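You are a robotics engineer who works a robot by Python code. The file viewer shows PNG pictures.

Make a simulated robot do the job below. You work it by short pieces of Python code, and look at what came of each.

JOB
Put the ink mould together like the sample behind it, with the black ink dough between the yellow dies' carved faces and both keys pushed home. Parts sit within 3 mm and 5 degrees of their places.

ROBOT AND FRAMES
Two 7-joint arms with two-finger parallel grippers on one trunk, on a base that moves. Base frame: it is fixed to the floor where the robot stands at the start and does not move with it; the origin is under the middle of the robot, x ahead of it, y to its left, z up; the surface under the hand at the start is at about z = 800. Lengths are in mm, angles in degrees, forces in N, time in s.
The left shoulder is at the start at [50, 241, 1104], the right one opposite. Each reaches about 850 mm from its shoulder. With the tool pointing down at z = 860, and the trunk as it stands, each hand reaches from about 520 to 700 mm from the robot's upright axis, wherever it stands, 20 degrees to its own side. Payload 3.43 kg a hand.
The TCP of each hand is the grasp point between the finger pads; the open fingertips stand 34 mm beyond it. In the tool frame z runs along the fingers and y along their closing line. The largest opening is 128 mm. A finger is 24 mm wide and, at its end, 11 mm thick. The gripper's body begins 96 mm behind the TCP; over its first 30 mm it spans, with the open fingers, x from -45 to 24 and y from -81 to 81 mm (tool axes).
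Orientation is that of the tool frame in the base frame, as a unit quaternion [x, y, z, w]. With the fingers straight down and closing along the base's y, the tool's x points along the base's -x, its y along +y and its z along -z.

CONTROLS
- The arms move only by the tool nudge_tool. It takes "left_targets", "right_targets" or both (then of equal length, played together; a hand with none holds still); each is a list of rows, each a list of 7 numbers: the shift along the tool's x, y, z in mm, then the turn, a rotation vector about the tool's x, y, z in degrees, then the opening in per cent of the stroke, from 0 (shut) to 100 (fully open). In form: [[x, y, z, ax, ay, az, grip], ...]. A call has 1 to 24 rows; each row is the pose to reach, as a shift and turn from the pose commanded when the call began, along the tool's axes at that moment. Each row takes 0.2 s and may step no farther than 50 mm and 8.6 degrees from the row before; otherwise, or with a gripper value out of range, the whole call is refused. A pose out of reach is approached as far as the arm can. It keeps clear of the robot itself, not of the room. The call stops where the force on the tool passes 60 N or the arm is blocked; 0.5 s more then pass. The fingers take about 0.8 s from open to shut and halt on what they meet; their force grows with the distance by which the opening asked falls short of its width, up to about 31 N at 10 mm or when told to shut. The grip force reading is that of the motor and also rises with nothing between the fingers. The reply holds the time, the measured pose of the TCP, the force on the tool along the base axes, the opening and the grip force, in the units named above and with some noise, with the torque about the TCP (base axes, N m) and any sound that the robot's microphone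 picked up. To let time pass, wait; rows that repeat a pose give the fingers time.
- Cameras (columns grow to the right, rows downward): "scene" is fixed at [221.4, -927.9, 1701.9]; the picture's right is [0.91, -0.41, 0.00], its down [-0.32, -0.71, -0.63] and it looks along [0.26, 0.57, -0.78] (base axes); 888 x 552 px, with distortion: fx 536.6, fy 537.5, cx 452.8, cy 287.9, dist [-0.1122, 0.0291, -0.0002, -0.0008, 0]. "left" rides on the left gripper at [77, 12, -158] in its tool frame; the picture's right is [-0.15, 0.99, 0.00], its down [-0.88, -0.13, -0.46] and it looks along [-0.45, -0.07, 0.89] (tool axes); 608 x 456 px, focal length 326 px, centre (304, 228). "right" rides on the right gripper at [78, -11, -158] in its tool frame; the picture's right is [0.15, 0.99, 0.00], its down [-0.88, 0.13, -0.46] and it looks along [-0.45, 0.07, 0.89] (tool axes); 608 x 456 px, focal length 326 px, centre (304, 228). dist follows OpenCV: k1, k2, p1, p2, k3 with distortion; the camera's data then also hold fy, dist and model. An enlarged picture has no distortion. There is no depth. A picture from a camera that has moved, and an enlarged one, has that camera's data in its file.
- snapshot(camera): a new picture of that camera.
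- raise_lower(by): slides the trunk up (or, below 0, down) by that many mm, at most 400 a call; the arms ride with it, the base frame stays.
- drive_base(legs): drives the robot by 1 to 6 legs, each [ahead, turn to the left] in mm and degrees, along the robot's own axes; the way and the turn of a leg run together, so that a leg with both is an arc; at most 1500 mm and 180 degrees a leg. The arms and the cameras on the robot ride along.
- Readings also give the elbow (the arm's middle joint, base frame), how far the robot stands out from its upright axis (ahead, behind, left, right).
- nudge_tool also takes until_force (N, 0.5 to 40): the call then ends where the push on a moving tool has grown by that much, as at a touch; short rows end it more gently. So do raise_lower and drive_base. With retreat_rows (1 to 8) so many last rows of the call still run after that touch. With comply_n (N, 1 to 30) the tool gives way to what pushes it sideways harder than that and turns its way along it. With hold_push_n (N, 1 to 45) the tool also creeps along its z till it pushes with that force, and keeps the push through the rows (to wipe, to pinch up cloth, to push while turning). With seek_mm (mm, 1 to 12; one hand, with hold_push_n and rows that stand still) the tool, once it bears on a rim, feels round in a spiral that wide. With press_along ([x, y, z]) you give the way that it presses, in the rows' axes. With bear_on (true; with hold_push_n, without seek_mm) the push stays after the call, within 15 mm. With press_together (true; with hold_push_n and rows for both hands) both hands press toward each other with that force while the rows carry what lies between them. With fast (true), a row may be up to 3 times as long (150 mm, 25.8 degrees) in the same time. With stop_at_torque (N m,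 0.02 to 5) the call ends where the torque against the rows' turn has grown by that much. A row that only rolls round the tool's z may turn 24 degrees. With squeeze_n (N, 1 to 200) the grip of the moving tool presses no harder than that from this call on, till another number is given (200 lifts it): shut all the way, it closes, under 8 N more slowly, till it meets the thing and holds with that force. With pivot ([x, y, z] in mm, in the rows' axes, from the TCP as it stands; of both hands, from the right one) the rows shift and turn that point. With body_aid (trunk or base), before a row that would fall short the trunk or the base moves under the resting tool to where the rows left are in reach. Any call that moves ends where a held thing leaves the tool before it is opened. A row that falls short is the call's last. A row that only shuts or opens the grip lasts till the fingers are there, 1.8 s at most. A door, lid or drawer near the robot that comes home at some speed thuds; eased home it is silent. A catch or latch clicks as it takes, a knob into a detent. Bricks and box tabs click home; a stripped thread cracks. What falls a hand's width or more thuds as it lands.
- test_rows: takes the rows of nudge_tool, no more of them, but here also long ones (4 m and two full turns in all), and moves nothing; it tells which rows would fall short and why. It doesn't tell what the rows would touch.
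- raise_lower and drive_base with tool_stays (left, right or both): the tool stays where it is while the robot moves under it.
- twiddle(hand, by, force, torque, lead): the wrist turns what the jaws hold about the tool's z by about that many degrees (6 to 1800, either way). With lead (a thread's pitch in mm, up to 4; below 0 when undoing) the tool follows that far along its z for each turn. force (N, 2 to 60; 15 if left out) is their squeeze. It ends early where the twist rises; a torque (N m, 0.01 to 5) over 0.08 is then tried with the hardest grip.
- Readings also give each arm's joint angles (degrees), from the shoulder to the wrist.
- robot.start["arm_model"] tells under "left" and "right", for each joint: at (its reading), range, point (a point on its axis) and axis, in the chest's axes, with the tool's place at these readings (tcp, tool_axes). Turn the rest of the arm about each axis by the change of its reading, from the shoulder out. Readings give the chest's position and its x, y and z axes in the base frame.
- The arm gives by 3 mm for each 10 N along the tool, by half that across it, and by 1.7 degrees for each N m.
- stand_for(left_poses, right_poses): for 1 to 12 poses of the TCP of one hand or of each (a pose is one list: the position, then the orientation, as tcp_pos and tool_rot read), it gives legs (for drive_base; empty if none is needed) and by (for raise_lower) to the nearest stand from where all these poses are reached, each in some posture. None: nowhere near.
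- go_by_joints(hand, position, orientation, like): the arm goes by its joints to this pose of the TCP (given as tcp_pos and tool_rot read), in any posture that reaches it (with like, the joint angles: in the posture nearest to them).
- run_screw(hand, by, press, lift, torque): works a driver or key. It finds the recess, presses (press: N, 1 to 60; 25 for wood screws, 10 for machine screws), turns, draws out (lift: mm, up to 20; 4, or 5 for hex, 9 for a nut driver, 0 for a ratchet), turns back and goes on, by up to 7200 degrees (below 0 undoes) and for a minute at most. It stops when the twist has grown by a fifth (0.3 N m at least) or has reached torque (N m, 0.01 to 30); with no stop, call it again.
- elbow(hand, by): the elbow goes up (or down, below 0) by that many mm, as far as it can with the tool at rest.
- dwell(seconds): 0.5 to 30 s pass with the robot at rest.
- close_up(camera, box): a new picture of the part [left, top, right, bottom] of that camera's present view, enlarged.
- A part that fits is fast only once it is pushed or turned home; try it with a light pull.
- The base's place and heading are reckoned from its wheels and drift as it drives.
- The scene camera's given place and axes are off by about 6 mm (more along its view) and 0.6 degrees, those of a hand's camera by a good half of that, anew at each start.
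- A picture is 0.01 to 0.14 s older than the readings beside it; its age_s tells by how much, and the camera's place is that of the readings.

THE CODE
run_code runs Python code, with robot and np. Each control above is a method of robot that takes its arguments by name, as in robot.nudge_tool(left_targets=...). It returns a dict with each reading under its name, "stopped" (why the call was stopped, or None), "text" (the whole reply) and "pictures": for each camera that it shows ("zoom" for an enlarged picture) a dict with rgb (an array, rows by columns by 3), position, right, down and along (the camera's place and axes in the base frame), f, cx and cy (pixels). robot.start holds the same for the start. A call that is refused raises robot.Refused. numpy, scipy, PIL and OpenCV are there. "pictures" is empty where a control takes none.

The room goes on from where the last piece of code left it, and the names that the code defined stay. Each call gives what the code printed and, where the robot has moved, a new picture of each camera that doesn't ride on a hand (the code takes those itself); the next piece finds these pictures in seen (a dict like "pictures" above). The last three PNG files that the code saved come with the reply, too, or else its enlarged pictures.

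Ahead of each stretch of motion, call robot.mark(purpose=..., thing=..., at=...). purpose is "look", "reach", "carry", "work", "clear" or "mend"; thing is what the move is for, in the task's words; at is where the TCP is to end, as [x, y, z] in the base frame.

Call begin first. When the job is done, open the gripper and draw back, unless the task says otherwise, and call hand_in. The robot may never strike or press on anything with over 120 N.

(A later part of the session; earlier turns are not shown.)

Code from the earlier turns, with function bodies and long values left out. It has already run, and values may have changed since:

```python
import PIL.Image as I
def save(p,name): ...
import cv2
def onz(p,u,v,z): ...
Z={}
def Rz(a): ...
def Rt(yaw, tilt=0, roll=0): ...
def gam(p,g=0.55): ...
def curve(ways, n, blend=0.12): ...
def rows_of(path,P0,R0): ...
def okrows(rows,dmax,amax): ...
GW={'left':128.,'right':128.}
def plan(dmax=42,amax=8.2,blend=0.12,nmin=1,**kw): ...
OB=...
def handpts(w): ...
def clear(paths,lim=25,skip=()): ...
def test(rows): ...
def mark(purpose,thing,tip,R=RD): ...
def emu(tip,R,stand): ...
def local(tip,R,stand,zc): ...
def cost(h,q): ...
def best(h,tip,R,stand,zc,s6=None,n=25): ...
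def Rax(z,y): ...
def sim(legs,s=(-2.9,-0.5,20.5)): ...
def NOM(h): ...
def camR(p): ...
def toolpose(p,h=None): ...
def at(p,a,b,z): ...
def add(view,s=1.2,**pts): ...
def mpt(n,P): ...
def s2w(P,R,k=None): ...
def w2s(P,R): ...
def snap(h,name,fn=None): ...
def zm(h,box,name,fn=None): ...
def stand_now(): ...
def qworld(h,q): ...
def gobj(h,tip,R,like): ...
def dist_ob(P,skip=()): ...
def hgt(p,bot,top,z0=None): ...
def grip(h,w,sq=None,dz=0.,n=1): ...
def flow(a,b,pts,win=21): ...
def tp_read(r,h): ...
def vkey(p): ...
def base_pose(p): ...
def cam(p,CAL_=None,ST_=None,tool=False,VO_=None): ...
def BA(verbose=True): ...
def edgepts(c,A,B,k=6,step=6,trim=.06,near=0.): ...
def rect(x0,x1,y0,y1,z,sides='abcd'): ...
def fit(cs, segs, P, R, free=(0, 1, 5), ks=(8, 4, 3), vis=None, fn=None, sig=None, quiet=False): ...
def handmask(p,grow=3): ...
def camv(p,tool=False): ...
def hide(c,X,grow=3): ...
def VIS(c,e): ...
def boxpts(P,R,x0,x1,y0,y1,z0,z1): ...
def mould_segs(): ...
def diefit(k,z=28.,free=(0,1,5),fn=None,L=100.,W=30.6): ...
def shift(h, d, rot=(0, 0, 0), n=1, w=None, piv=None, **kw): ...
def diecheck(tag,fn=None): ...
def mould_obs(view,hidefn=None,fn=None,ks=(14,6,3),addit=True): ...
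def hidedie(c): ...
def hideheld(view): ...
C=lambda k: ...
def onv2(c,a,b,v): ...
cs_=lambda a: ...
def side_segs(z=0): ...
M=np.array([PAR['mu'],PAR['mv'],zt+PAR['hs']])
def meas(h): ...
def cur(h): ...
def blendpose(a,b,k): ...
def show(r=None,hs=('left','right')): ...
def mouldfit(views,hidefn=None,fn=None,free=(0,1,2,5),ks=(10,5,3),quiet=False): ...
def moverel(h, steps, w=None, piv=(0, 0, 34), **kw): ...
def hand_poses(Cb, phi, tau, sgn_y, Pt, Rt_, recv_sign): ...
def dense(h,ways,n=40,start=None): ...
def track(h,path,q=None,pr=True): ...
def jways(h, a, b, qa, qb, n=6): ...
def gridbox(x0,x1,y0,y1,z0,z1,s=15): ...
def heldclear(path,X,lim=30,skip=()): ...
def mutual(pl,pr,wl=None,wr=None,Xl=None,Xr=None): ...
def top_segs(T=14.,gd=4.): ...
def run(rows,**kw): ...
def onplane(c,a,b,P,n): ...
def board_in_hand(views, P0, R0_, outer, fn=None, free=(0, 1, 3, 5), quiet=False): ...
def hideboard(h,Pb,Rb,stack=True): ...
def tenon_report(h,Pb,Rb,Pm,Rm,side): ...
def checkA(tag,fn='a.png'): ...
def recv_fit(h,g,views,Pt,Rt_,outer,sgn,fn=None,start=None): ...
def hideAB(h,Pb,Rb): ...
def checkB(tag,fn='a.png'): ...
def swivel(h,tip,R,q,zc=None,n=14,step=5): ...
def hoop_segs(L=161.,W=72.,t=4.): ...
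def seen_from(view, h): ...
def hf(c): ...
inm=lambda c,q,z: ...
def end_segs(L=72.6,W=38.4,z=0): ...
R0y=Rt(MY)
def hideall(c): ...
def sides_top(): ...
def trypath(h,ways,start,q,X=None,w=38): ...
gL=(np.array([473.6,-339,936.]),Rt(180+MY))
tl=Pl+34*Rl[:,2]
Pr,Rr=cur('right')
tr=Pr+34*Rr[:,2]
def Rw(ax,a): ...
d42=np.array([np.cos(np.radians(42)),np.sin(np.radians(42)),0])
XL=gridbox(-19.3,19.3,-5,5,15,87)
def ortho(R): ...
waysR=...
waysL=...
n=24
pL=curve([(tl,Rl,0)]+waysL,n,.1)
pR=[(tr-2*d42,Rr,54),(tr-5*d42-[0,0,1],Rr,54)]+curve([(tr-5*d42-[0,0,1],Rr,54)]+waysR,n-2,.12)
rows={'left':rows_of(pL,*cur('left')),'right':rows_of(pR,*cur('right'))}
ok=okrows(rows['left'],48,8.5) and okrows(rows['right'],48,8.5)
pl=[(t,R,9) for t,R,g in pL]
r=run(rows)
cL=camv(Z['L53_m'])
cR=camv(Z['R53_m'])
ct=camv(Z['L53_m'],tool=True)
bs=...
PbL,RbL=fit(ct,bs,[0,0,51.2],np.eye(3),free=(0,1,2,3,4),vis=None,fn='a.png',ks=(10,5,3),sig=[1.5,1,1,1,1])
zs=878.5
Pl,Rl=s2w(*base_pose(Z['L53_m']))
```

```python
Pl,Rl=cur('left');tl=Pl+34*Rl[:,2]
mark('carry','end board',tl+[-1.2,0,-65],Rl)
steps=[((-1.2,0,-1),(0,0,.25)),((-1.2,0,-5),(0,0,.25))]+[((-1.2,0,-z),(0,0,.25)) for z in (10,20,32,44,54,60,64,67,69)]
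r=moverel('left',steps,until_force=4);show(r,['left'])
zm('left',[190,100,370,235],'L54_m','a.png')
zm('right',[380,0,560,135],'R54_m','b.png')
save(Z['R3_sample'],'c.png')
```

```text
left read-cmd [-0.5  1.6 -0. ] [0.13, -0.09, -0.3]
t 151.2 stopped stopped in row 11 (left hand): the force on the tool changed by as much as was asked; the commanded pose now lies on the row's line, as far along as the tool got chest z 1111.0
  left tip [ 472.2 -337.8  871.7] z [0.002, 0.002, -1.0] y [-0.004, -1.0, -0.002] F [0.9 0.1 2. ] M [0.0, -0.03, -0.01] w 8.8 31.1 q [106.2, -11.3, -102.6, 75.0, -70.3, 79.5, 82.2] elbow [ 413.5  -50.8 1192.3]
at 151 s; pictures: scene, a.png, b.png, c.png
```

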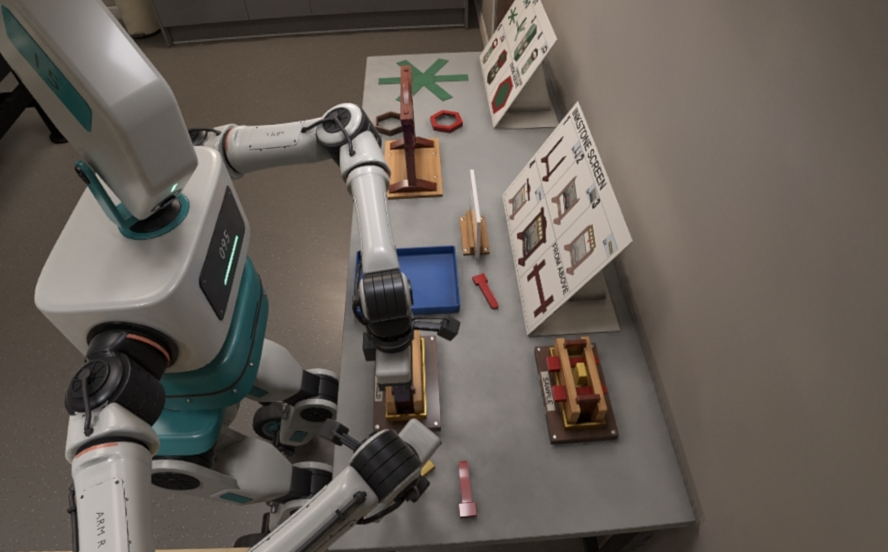

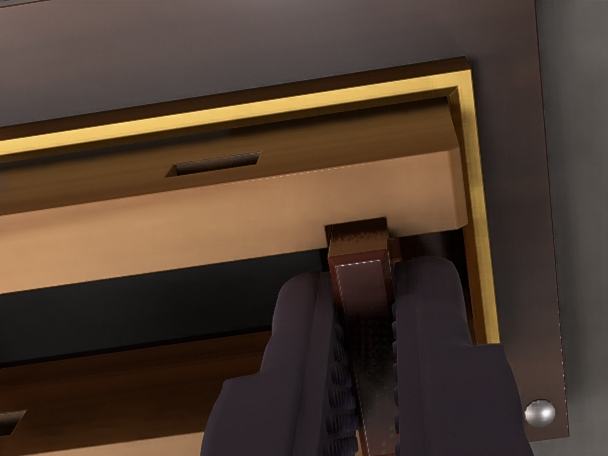

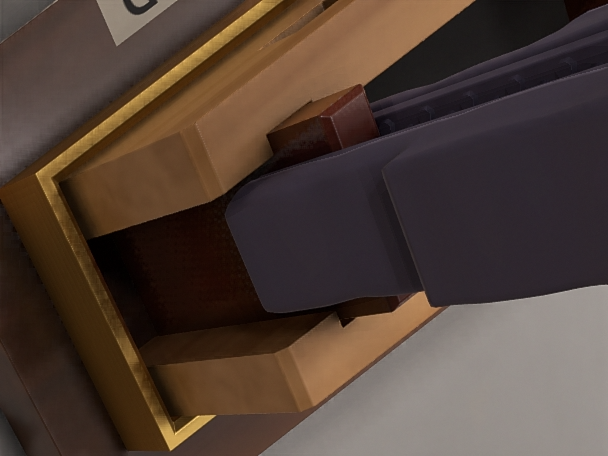

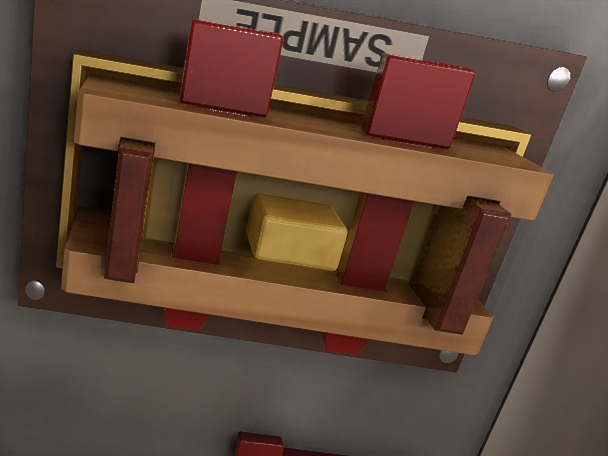

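```python
a=gam(Z['R3_sample'],.6)
b=gam(Z['L53_all'],.6)
c=gam(Z['R48_E'],.6)
def cr(a,x0,y0,x1,y1,s): return cv2.resize(a[y0:y1,x0:x1],None,fx=s,fy=s,interpolation=cv2.INTER_CUBIC)
I.fromarray(np.hstack([cr(a,90,130,180,300,4),cr(a,410,185,530,355,4),cr(b,75,225,185,395,4)])).save('a.png')
I.fromarray(cr(c,180,50,420,140,4)).save('b.png')
```

```text
at 151 s; pictures: a.png, b.png
```

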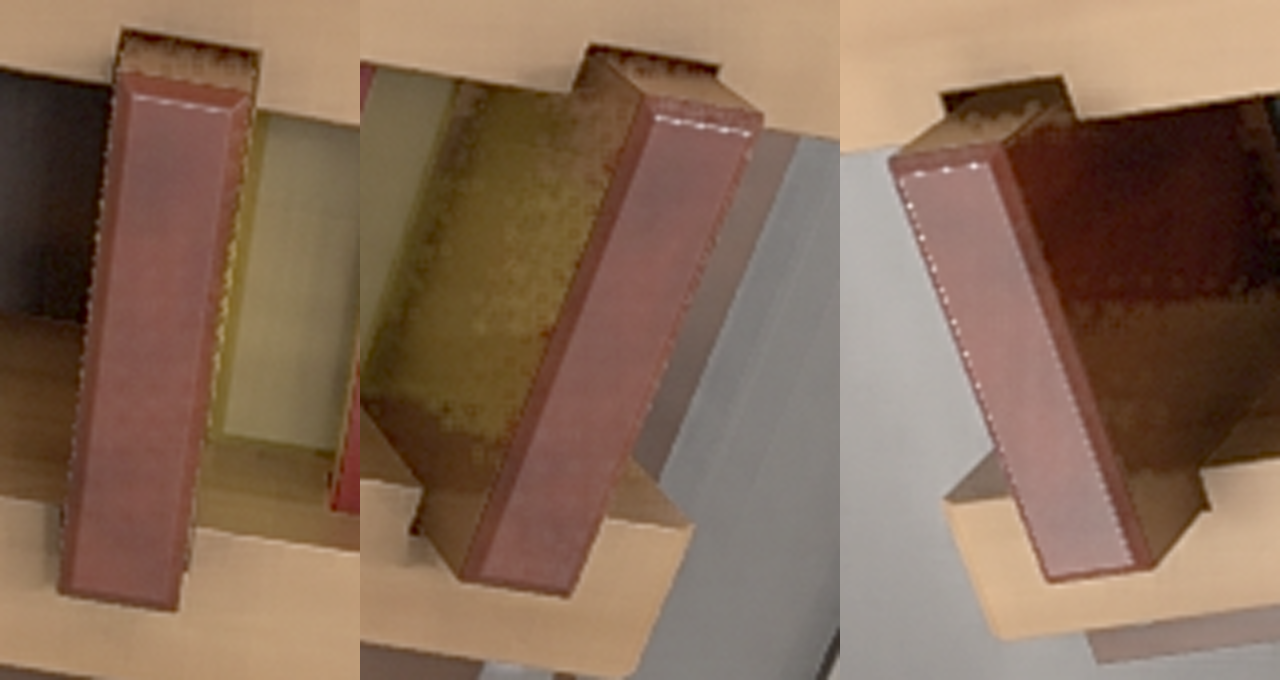

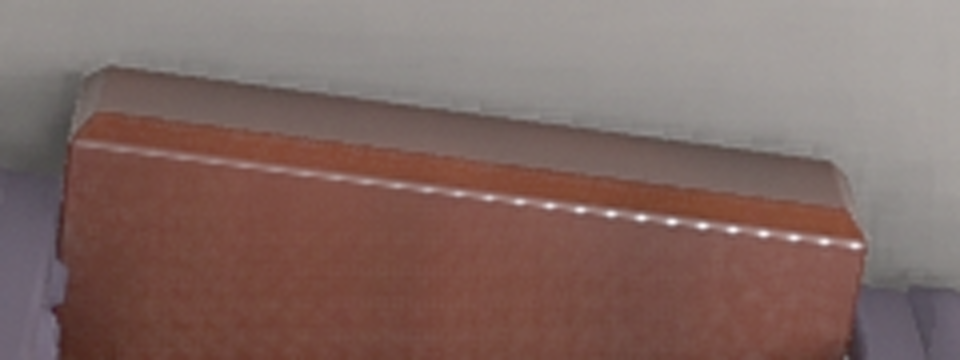

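```python
zm('right',[225,110,365,215],'R54_D')
c=camv(Z['R54_D'])
dsegs=rect(-49,49,-15,15,12.5)+rect(-13.3,13.3,-6.3,6.3,43)
save(Z['R54_D'],'b.png')
PD,RDo=fit(c,dsegs,[473,-468,800],Rz(36),free=(0,1,5),vis=VIS,fn='a.png',ks=(20,10,5,3))
save(Z['L49_K'],'c.png')
```

```text
fit [470.17, -465.85, 800.0] dx [-2.83, 2.15, 0.3] res [(0, 0, 78, 2.6), (0, 1, 17, -0.5), (0, 2, 84, 0.5), (0, 3, 26, -1.9), (0, 4, 21, 2.1), (0, 5, 10, -2.5), (0, 6, 21, -0.5), (0, 7, 11, 0.1)]
at 151 s; pictures: b.png, a.png, c.png
```

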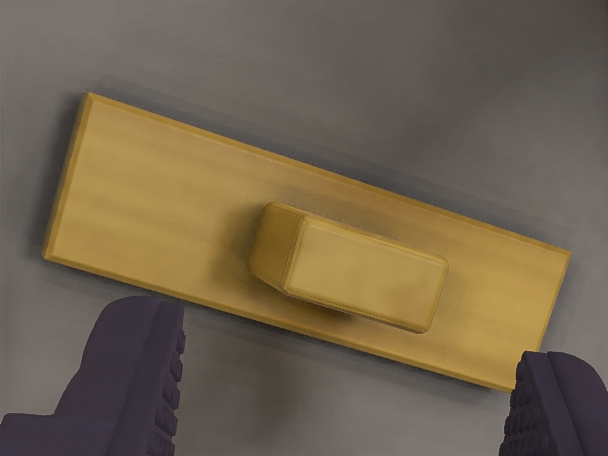

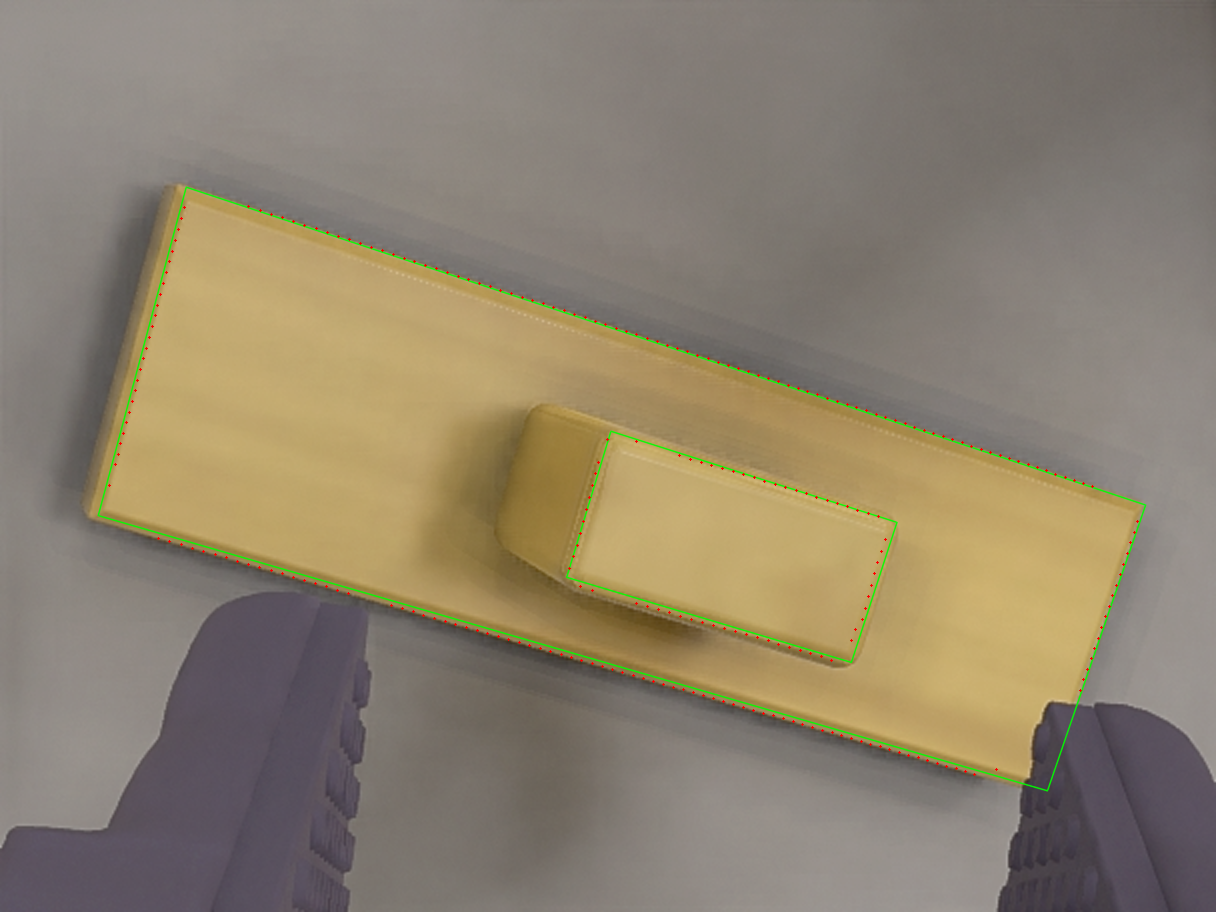

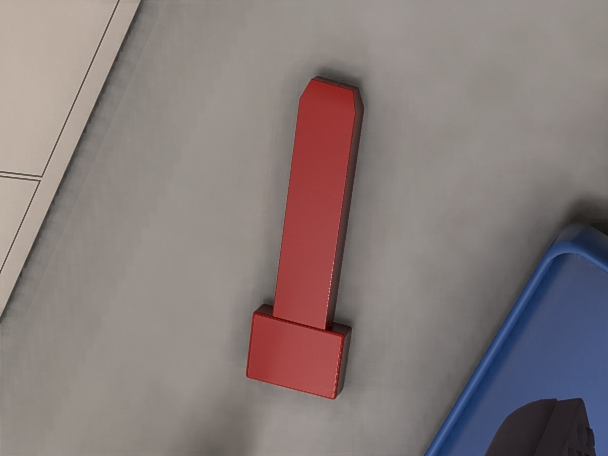

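```python
c=camv(Z['L49_K'])
print([onz(c,*q,810).round(1) for q in [(254,313),(344,333),(335,399),(247,377)]],[onz(c,*q,809.3).round(1) for q in [(274,316),(326,329),(300,99),(357,109),(312,79),(352,87)]])
ksegs=rect(-22,0,-14,14,10,'acd')+[((3,s*8,9.3),(62,s*8,9.3)) for s in(-1,1)]
PK1,RK1=fit(c,ksegs,np.array([636.6,-40.8,800])+Rz(-72.5)@[11,0,0],Rz(-72.5),free=(0,1,5),vis=VIS,fn='a.png',ks=(20,10,5,3))
yK1=np.degrees(np.arctan2(RK1[1,0],RK1[0,0]));print(PK1,yK1)
for v in ('R18_k','R4_key','R3_key'):
    print(v,Z[v]['rgb'].shape)
save(Z['R18_k'],'b.png');save(Z['R4_key'],'c.png')
```

```text
[array([650.6, -45.6, 810. ]), array([625.2, -55.1, 810. ]), array([618.2, -34.2, 810. ]), array([643.9, -25.6, 810. ])] [array([645.3, -47.8, 809.3]), array([630.4, -52.9, 809.3]), array([ 665.8, -110.5,  809.3]), array([ 651.1, -117. ,  809.3]), array([ 665.3, -117.4,  809.3]), array([ 655. , -121.7,  809.3])]
  fit [638.42, -50.47, 800.0] dx [-1.48, 0.82, 0.5] res [(0, 0, 11, -1.6), (0, 1, 11, -1.6), (0, 2, 15, 0.0), (0, 3, 32, -0.3), (0, 4, 32, 0.3)]
[638.4 -50.5 800. ] -71.99967356347813
R18_k (456, 608, 3)
R4_key (456, 608, 3)
R3_key (456, 608, 3)
at 151 s; pictures: a.png, b.png, c.png
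```

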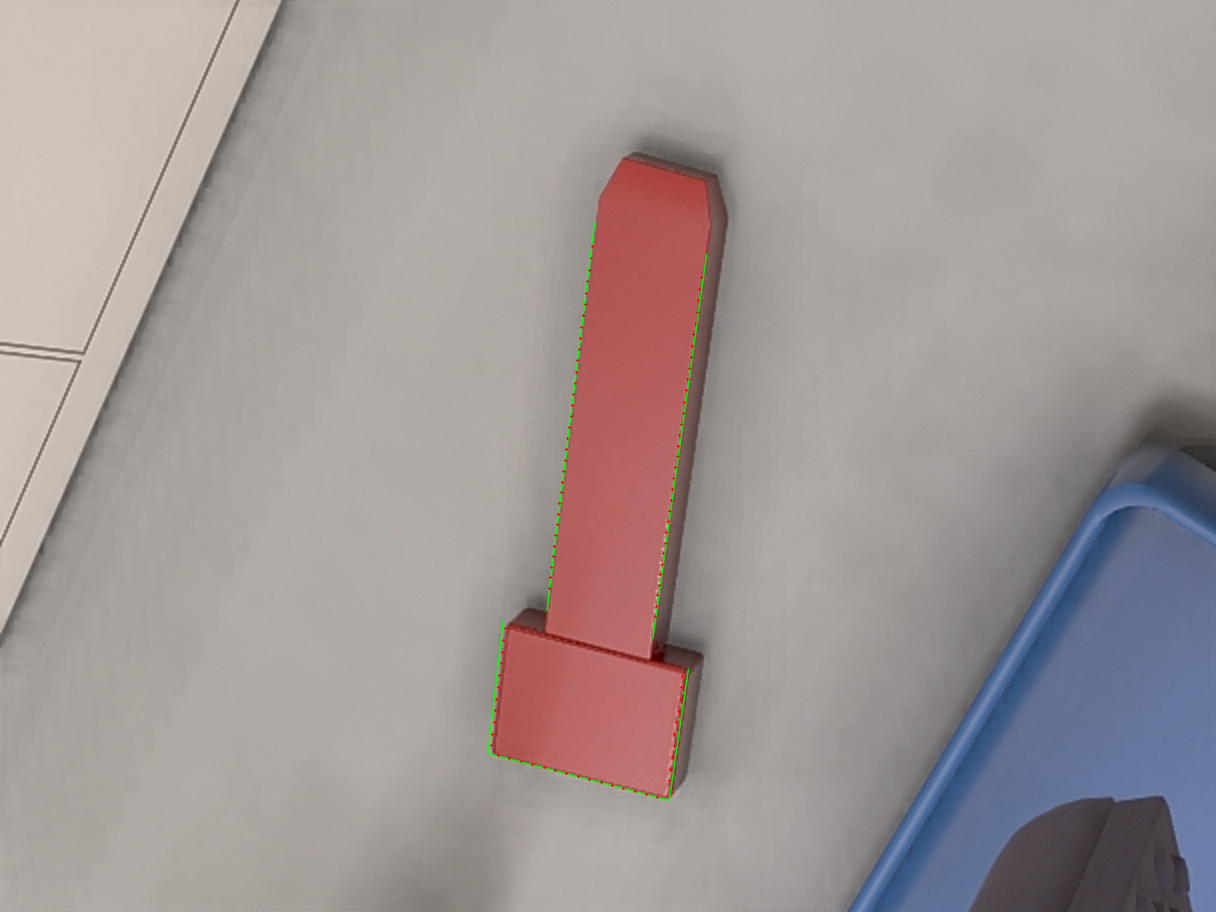

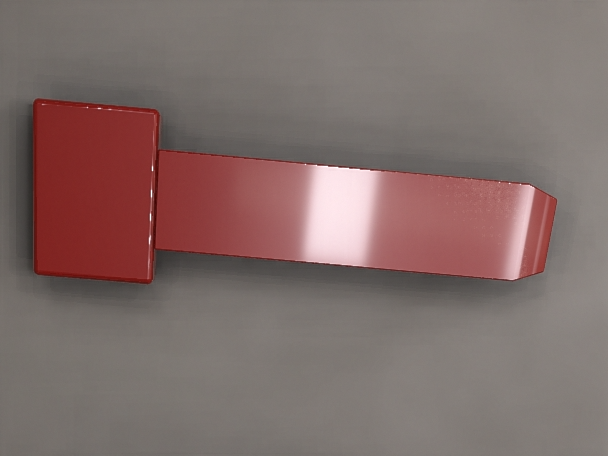

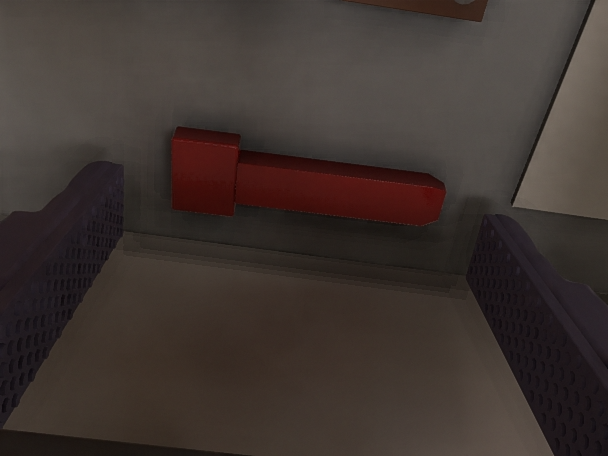

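```python
Pl,Rl=cur('left');tl=Pl+34*Rl[:,2]
Pr,Rr=cur('right');tr=Pr+34*Rr[:,2]
yD=np.degrees(np.arctan2(RDo[1,0],RDo[0,0]))
gDie=(np.array([PD[0],PD[1],823.])+.6*seen_from('R54_D','right'),Rt(yD-90));print(gDie[0],yD)
gK1=(PK1+RK1@[-14.5,0,0]+[0,0,42],Rt(yK1+180))
GW['left']=19
waysL=[(tl+[0,0,38],Rl,19),(np.array([500,-290,935.]),Rt(172),24),(np.array([590,-120,915.]),Rt(125),42),(gK1[0]+[-3,-6,22],Rt(yK1+181),42),(gK1[0],gK1[1],42)]
waysR=[(gDie[0]+[1,-4,42],Rw((1,0,0),5)@Rt(yD-88),46),(gDie[0]+[0,0,24],gDie[1],44),(gDie[0],gDie[1],44)]
rows,paths=plan(left=waysL,right=waysR,dmax=36)
clear(paths,30);track('left',paths['left']);track('right',paths['right']);mutual(paths['left'],paths['right']);test(rows)
trypath('left',[(gK1[0]-[0,0,41],gK1[1])],gK1,track('left',paths['left'],pr=False),w=42)
GW['left']=0
```

```text
[ 470.8 -465.7  822.8] 36.299256183131355
left 16 rows; near: {('finger', 'sideA'): (7.0, 0), ('finger', 'sideB'): (8.4, 0), ('finger', 'tray'): (11.9, 15), ('finger', 'panel'): (29.0, 15)}
right 16 rows; near: {('finger', 'table'): (22.8, 15)}
   left fails [] end q [  97.   28. -102.   73.  -82.   84.  -28.] min [  97.  -11. -102.   73.  -82.   81.  -28.] max [110.  28. -98.  81. -68.  89.  82.] max step 10.0 elbow [ 406.  157. 1141.] arm near {}
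   right fails [] end q [  99.   59. -104.  119.   91.  -82.  112.] min [  99.   59. -104.  114.   91.  -85.   82.] max [102.  73. -97. 119. 107. -80. 112.] max step 3.0 elbow [ 299. -709. 1133.] arm near {}
   hands apart [59, 61, 78, 100, 120, 139, 158, 176, 192, 209, 229, 248, 267, 285, 293, 296]
every row is in reach
left 36 rows; near: {('finger', 'panel'): (29.0, 35), ('finger', 'tray'): (2.1, 35), ('finger', 'table'): (1.0, 35), ('body', 'panel'): (20.1, 35)}
   left fails [] end q [  93.   27. -103.   72.  -84.   80.  -28.] min [  93.   27. -103.   72.  -84.   80.  -28.] max [  97.   28. -102.   73.  -82.   84.  -28.] max step 0.0 elbow [ 408.  155. 1122.] arm near {}
at 151 s; pictures: scene
```

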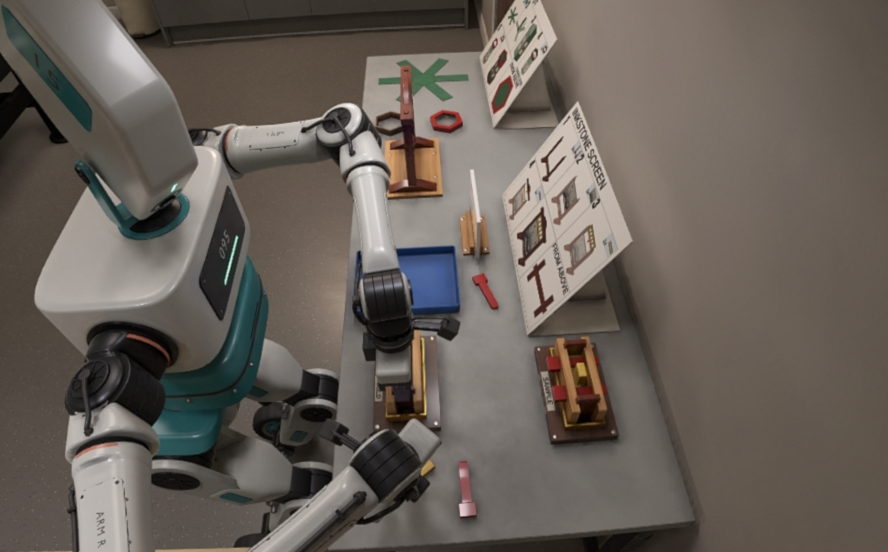

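```python
mark('clear','end board',tl+[0,0,38],Rl)
r=grip('left',19,200)
waysL=[(tl+[0,0,38],Rl,19),(np.array([500,-290,935.]),Rt(172),22),(np.array([590,-120,915.]),Rt(125),36),(gK1[0]+[-3,-6,24],Rt(yK1+181),36),(gK1[0]+[0,0,3],gK1[1],36)]
rows,paths=plan(left=waysL,right=waysR,dmax=34)
print([ (t-tl).round() for t,R,g in paths['left'][:4]])
clear(paths,30)
mark('reach','top die',*gDie)
r=run(rows);show(r)
snap('left','L55','l55.png');zm('right',[180,110,420,290],'R55_D','b.png');
```

```text
left read-cmd [-0.5  1.2 -0. ] [0.11, -0.07, -0.24]
[array([ 0.,  0., 13.]), array([ 3.,  6., 34.]), array([15., 26., 51.]), array([28., 51., 60.])]
left 17 rows; near: {('finger', 'sideA'): (6.1, 0), ('finger', 'sideB'): (7.7, 0), ('finger', 'tray'): (16.0, 16), ('finger', 'panel'): (29.2, 16)}
right 17 rows; near: {('finger', 'table'): (22.8, 16)}
   left read-cmd [-1.1  1.8  0.8] [0.15, 0.31, 0.2]
   right read-cmd [0.8 0.3 0.5] [0.07, 0.22, -0.23]
t 155.9 stopped None chest z 1111.0
  left tip [632.7 -34.8 845.8] z [-0.005, 0.003, -1.0] y [-0.95, -0.312, 0.004] F [ 0.3 -1.  -0.3] M [0.0, -0.01, 0.02] w 35.6 0.1 q [96.4, 27.7, -100.2, 72.9, -82.3, 85.1, -27.7] elbow [ 405.8  157.4 1139. ]
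  right tip [ 471.4 -465.4  823.3] z [-0.004, 0.001, -1.0] y [0.808, 0.589, -0.002] F [ 0.6  0.5 -0.1] M [0.03, -0.05, 0.0] w 44.5 0.1 q [97.7, 59.8, -102.6, 118.4, 90.8, -83.0, 112.3] elbow [ 292.8 -708.9 1128.7]
at 156 s; pictures: scene, l55.png, b.png
```

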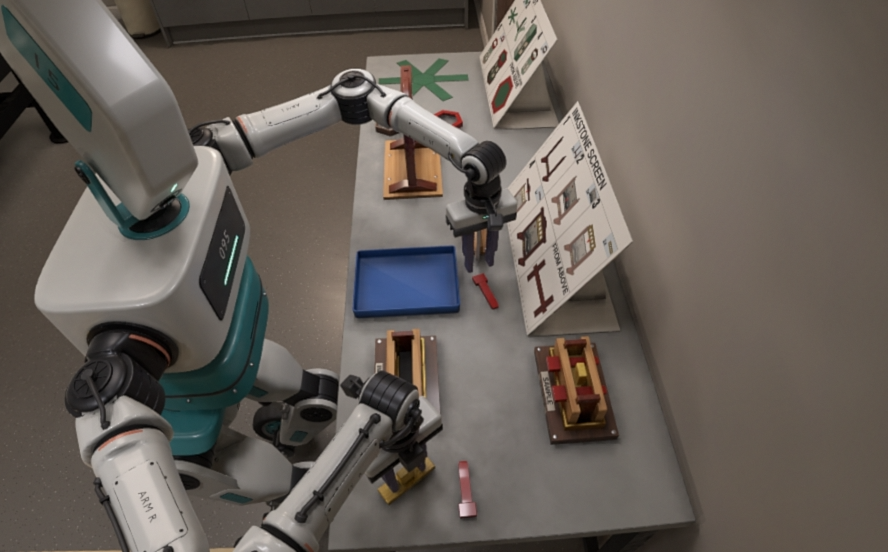

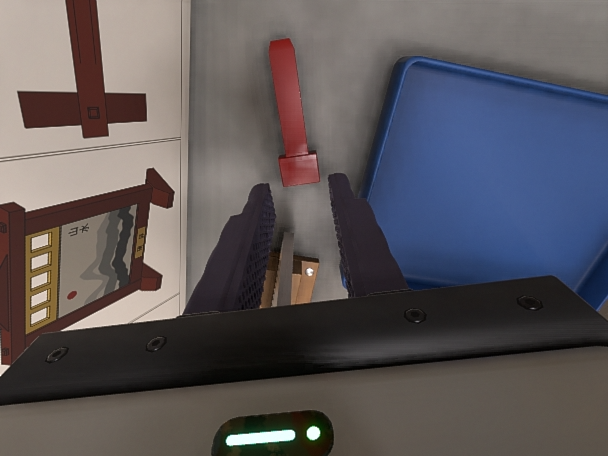

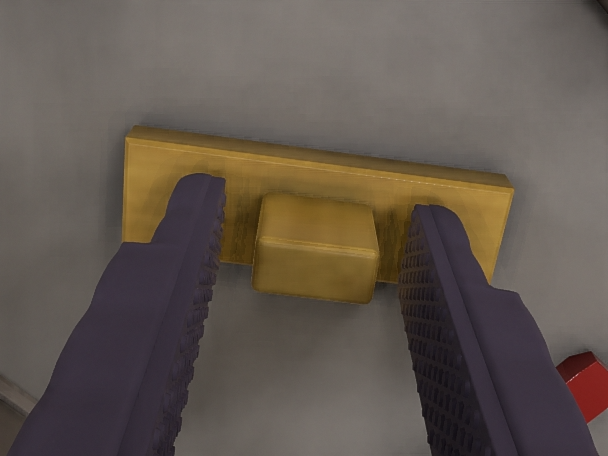

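```python
ct=camv(Z['R55_D'],tool=True)
RDt=np.array([[0,1,0],[1,0,0],[0,0,-1.]])  # die x -> tool y, die y -> tool x, up -> -z
dsegs=rect(-49.2,49.2,-15.3,15.3,12,'bcd')+rect(-13.8,13.8,-6.8,6.8,42.3,'abd')
PDt,RDt2=fit(ct,dsegs,[0,0,57],RDt,free=(0,1,2,5),vis=VIS,fn='a.png',ks=(10,5,3),sig=[3,3,1,2])
zm('left',[190,25,420,197.5],'L55_K')
c=camv(Z['L55_K'])
ksegs=rect(-22,0,-13.7,13.7,9.7,'acd')+[((3,s*8,9.3),(62,s*8,9.3)) for s in(-1,1)]
PK1,RK1=fit(c,ksegs,PK1,RK1,free=(0,1,5),vis=VIS,fn='b.png',ks=(14,8,3))
yK1=np.degrees(np.arctan2(RK1[1,0],RK1[0,0]));print(PK1,yK1,seen_from('L55_K','left'))
c=cam(Z['L55']);print('tray rim',onz(c,393,75,830),onz(c,361,190,830),'panel',onz(c,285,232,931),onz(c,295,232,931))
```

```text
fit [0.52, -0.05, 55.44] dx [0.52, -0.05, -1.56, -0.22] res [(0, 0, 9, -0.5), (0, 1, 65, 0.1), (0, 2, 14, -0.3), (0, 3, 20, 1.1), (0, 4, 9, 0.5), (0, 5, 9, 0.4)]
  fit [638.69, -50.85, 800.0] dx [0.26, -0.38, -0.18] res [(0, 0, 12, -1.0), (0, 1, 12, -0.1), (0, 2, 16, -0.1), (0, 3, 41, -0.4), (0, 4, 41, 0.1)]
[638.7 -50.8 800. ] -72.1756331519772 [ 0.8 -1.2 -0.5]
tray rim [ 591.9 -112.5  830. ] [592.3 -40.2 830. ] panel [642.2 -53.5 931. ] [638.5 -54.2 931. ]
at 156 s; pictures: a.png, b.png
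```

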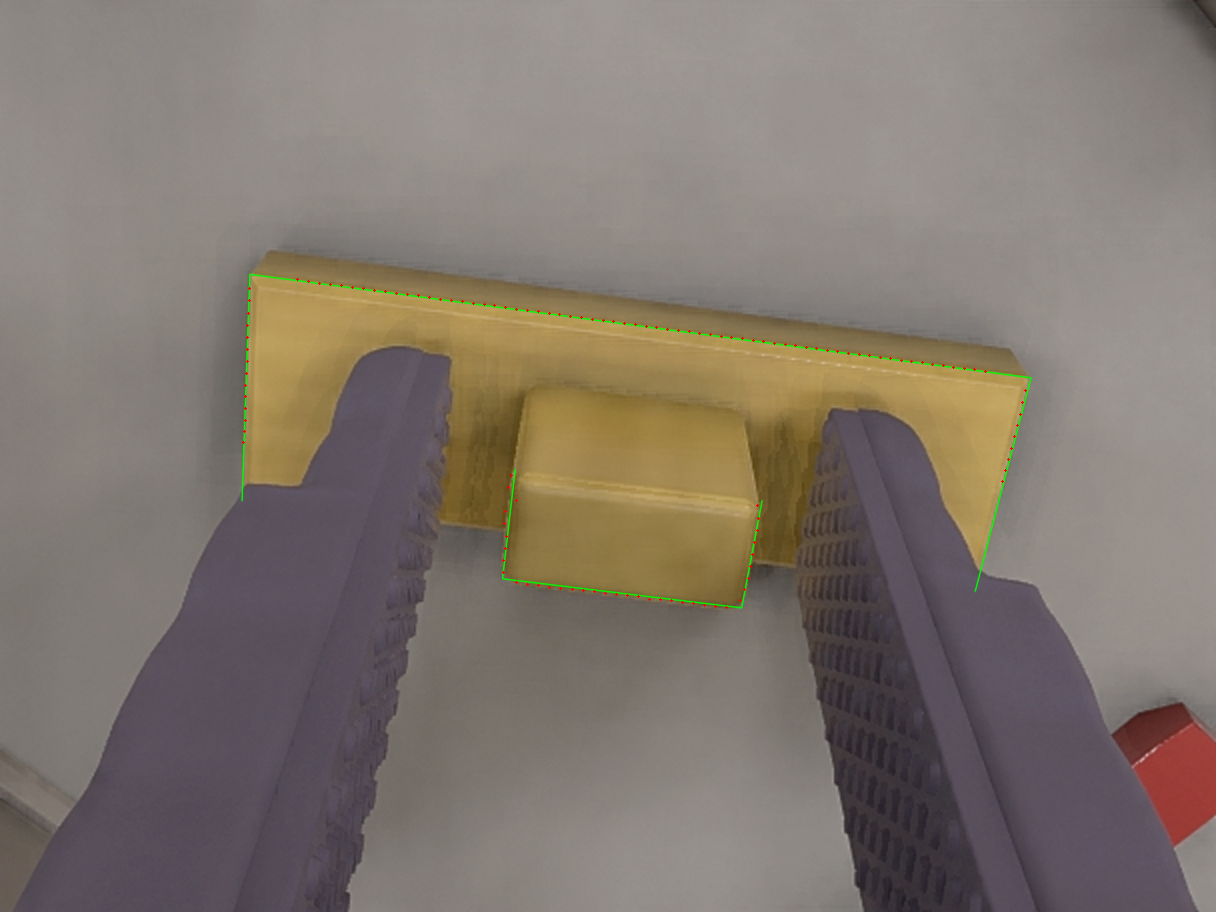

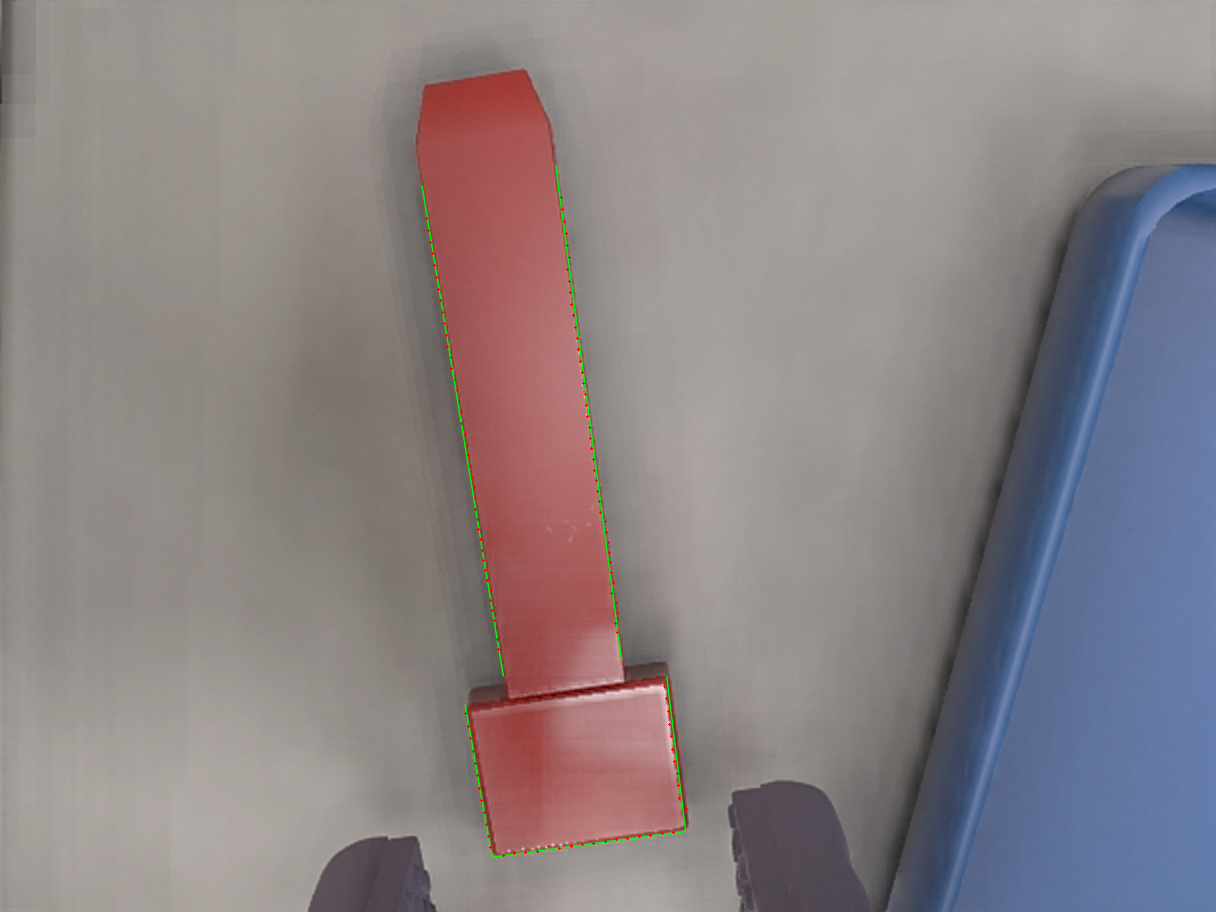

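```python
tK1=PK1+RK1@[-14.5,0,0]+[0,0,1.3]+.7*seen_from('L55_K','left');RK1h=Rt(yK1+180)
rows,paths=plan(left=[(tK1+[0,0,20],RK1h,36),(tK1,RK1h,36)],dmax=14,nmin=5)
clear(paths,25)
rows['right']=[[0,0,0,0,0,0,0]]*len(rows['left'])
mark('reach','key',tK1,RK1h)
r=run(rows,squeeze_n=40);show(r)
zm('left',[190,25,420,197.5],'L56_K','a.png');zm('right',[180,110,420,290],'R56_D','b.png');snap('left','L56','l56.png');
```

```text
left 5 rows; near: {('finger', 'tray'): (5.8, 3), ('finger', 'table'): (0.9, 4), ('body', 'panel'): (20.4, 4)}
   left read-cmd [-1.9  0.  -0.5] [-0.31, -0.11, 0.05]
   right read-cmd [-1.   0.4  0.2] [0.02, 0.08, -0.2]
t 157.2 stopped None chest z 1109.3
  left tip [633.  -38.1 800.4] z [0.002, -0.005, -1.0] y [-0.952, -0.307, -0.0] F [-0.7 -0.3  0.6] M [0.01, -0.03, 0.01] w 35.6 0.2 q [93.3, 26.9, -103.4, 72.4, -83.4, 79.4, -27.8] elbow [ 409.1  156.2 1119.5]
  right tip [ 469.8 -465.2  823.1] z [-0.002, 0.001, -1.0] y [0.808, 0.589, -0.001] F [-0.4  0.3  0.4] M [0.0, -0.01, -0.02] w 27.0 30.6 q [97.8, 59.7, -102.5, 118.5, 90.9, -83.1, 112.4] elbow [ 292.8 -708.9 1128.7]
at 157 s; pictures: scene, a.png, b.png, l56.png
```

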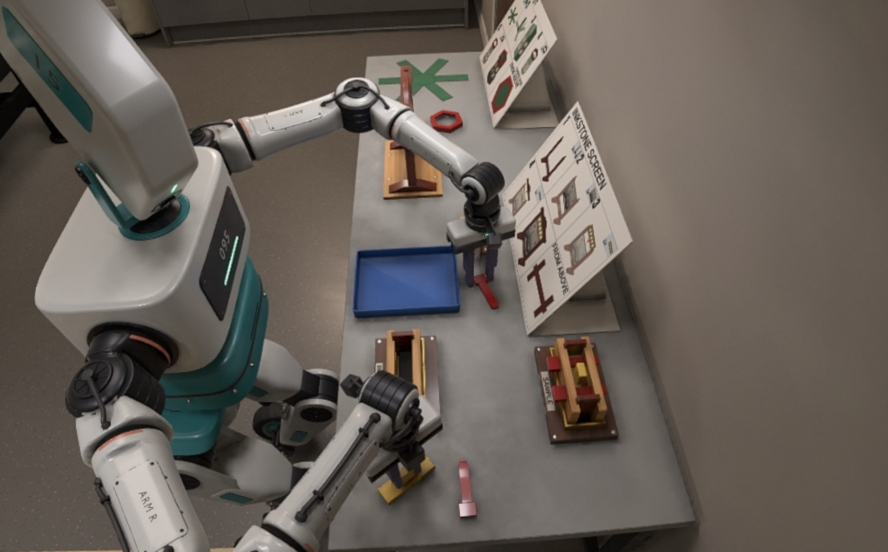

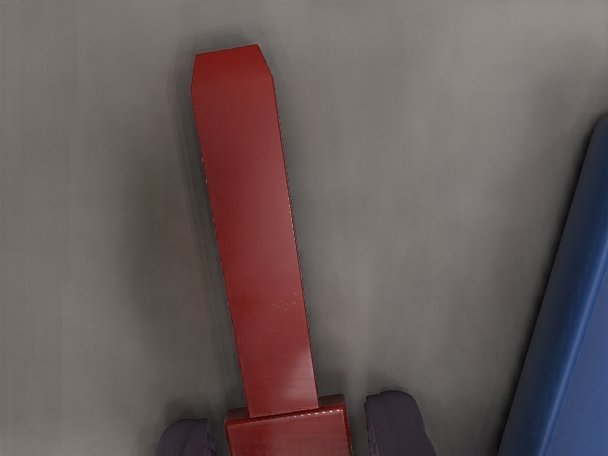

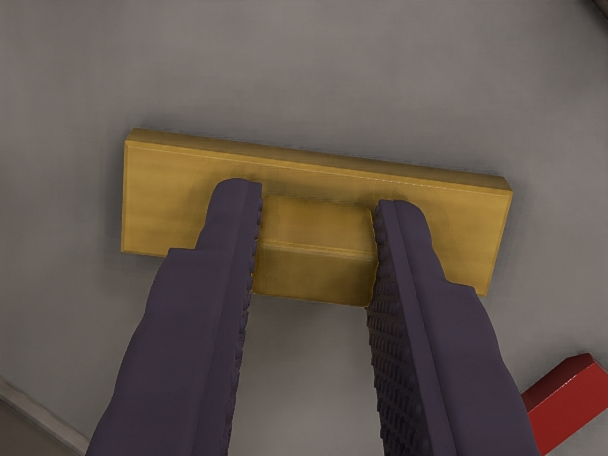

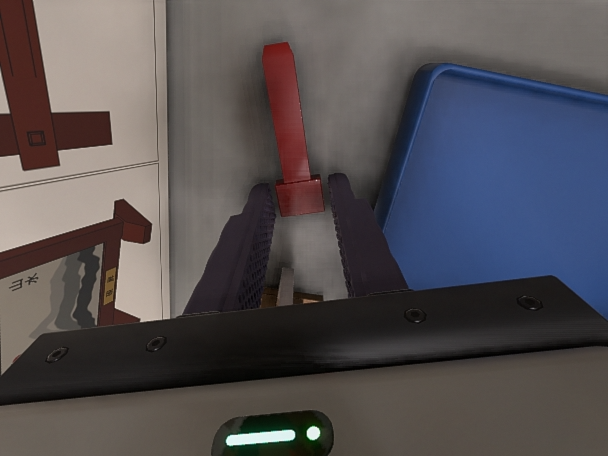

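```python
r=grip('left',0,200);show(r,['left'])
zm('left',[170,30,430,225],'L57_K')
ct=camv(Z['L57_K'],tool=True)
RKt=np.diag([1.,-1,-1])
PKt,RKt2=fit(ct,ksegs,[14.5,0,35],RKt,free=(0,1,2,5),vis=VIS,fn='a.png',ks=(10,5,3),sig=[3,3,.3,2])
ct2=camv(Z['R56_D'],tool=True)
dsegs=rect(-49.2,49.2,-15.3,15.3,12,'abcd')
PDt,RDt2=fit(ct2,dsegs,PDt,RDt,free=(0,1,2,5),vis=VIS,fn='b.png',ks=(10,5,3),sig=[3,3,1,2])
XK=gridbox(-8,87,-14,14,25,35);XD=gridbox(-15.3,15.3,-49,49,43,56,10)
Pl,Rl=cur('left');tl=Pl+34*Rl[:,2]
Pr,Rr=cur('right');tr=Pr+34*Rr[:,2]
hD=(M*[1,1,0]+[-.3,0,919]+R0y@np.array([-PDt[0],-PDt[1],0]),R0y)
wK=(np.array([400,-120,890.]),Rt(172))
waysL=[(tl+[0,-2,62],Rl,0),(np.array([590,-62,885.]),Rt(118),0),(wK[0],wK[1],0)]
waysR=[(tr+[0,0,50],Rr,0),(np.array([472,-425,925.]),Rt(-36),0),(np.array([473,-330,932.]),Rt(-8),0),(hD[0],hD[1],0)]
rows,paths=plan(left=waysL,right=waysR,dmax=36)
pl=[(t,R,27) for t,R,g in paths['left']];pr_=[(t,R,27) for t,R,g in paths['right']]
OB['end1']=(454,494,-345,-333,818,891)
clear({'left':pl,'right':pr_},30);heldclear(pl,XK,30);heldclear(pr_,XD,30);ql=track('left',pl);track('right',pr_);mutual(pl,pr_,None,None,XK,XD);test(rows)
iK=(np.array([352,-253.4,857.5]),Rt(180))
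trypath('left',[(np.array([352,-220,865.]),Rt(180)),iK,(iK[0]+[77,0,0],iK[1])],wK,ql,XK,27)
```

```text
left read-cmd [-1.7 -0.  -0.5] [-0.26, -0.09, 0.04]
t 157.7 stopped None chest z 1109.2
  left tip [632.9 -38.1 800.4] z [0.002, -0.005, -1.0] y [-0.952, -0.307, -0.0] F [ 0.3 -0.5 -0.9] M [-0.0, 0.01, 0.0] w 26.9 31.0 q [93.3, 26.9, -103.3, 72.4, -83.4, 79.4, -27.8] elbow [ 409.1  156.2 1119.5]
  fit [12.81, -0.43, 36.78] dx [-1.69, -0.43, 1.78, -0.17] res [(0, 2, 15, 0.1), (0, 3, 43, -0.1), (0, 4, 42, 0.0)]
  fit [-0.31, -0.19, 55.95] dx [-0.83, -0.14, 0.51, -0.22] res [(0, 0, 4, -0.7), (0, 1, 17, 0.0), (0, 2, 65, -0.0), (0, 3, 18, 0.0)]
left 12 rows; near: {('finger', 'table'): (17.5, 0), ('finger', 'tray'): (14.2, 0), ('body', 'panel'): (28.3, 0)}
right 12 rows; near: {}
   held near {'table': (16.5, 0), 'tray': (26.5, 0)}
   held near {'table': (15.0, 0), 'sideB': (18.0, 11), 'end1': (6.0, 11), 'sideA': (18.0, 11), 'end2': (6.0, 11)}
   left fails [] end q [ 111.   32. -101.  125.  -75.   80.   82.] min [  95.   27. -103.   73.  -83.   80.  -28.] max [ 111.   34. -101.  125.  -75.   87.   82.] max step 14.0 elbow [ 380.  177. 1206.] arm near {}
   right fails [] end q [104.  27. -92. 107. 104. -91.  80.] min [  99.   27. -102.  107.   93.  -94.   80.] max [107.  60. -92. 119. 105. -85. 112.] max step 4.0 elbow [ 402. -575. 1179.] arm near {}
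   hands apart [294, 291, 266, 235, 212, 187, 156, 124, 96, 69, 52, 46]
every row is in reach
left 36 rows; near: {('finger', 'sideA'): (2.0, 35), ('finger', 'hoop'): (21.5, 35), ('finger', 'end2'): (13.0, 35), ('finger', 'stack'): (22.3, 35)}
   held near {'sideA': (-7.3, 32), 'end2': (4.5, 24), 'stack': (13.5, 35), 'hoop': (20.5, 35), 'sideB': (-7.0, 31)}
   left fails [] end q [ 106.    5. -102.  102.  -76.   77.   93.] min [ 106.    4. -102.  102.  -76.   74.   82.] max [ 111.   31. -101.  125.  -75.   80.  107.] max step 2.0 elbow [ 423.   40. 1192.] arm near {}
at 158 s; pictures: scene, a.png, b.png
```

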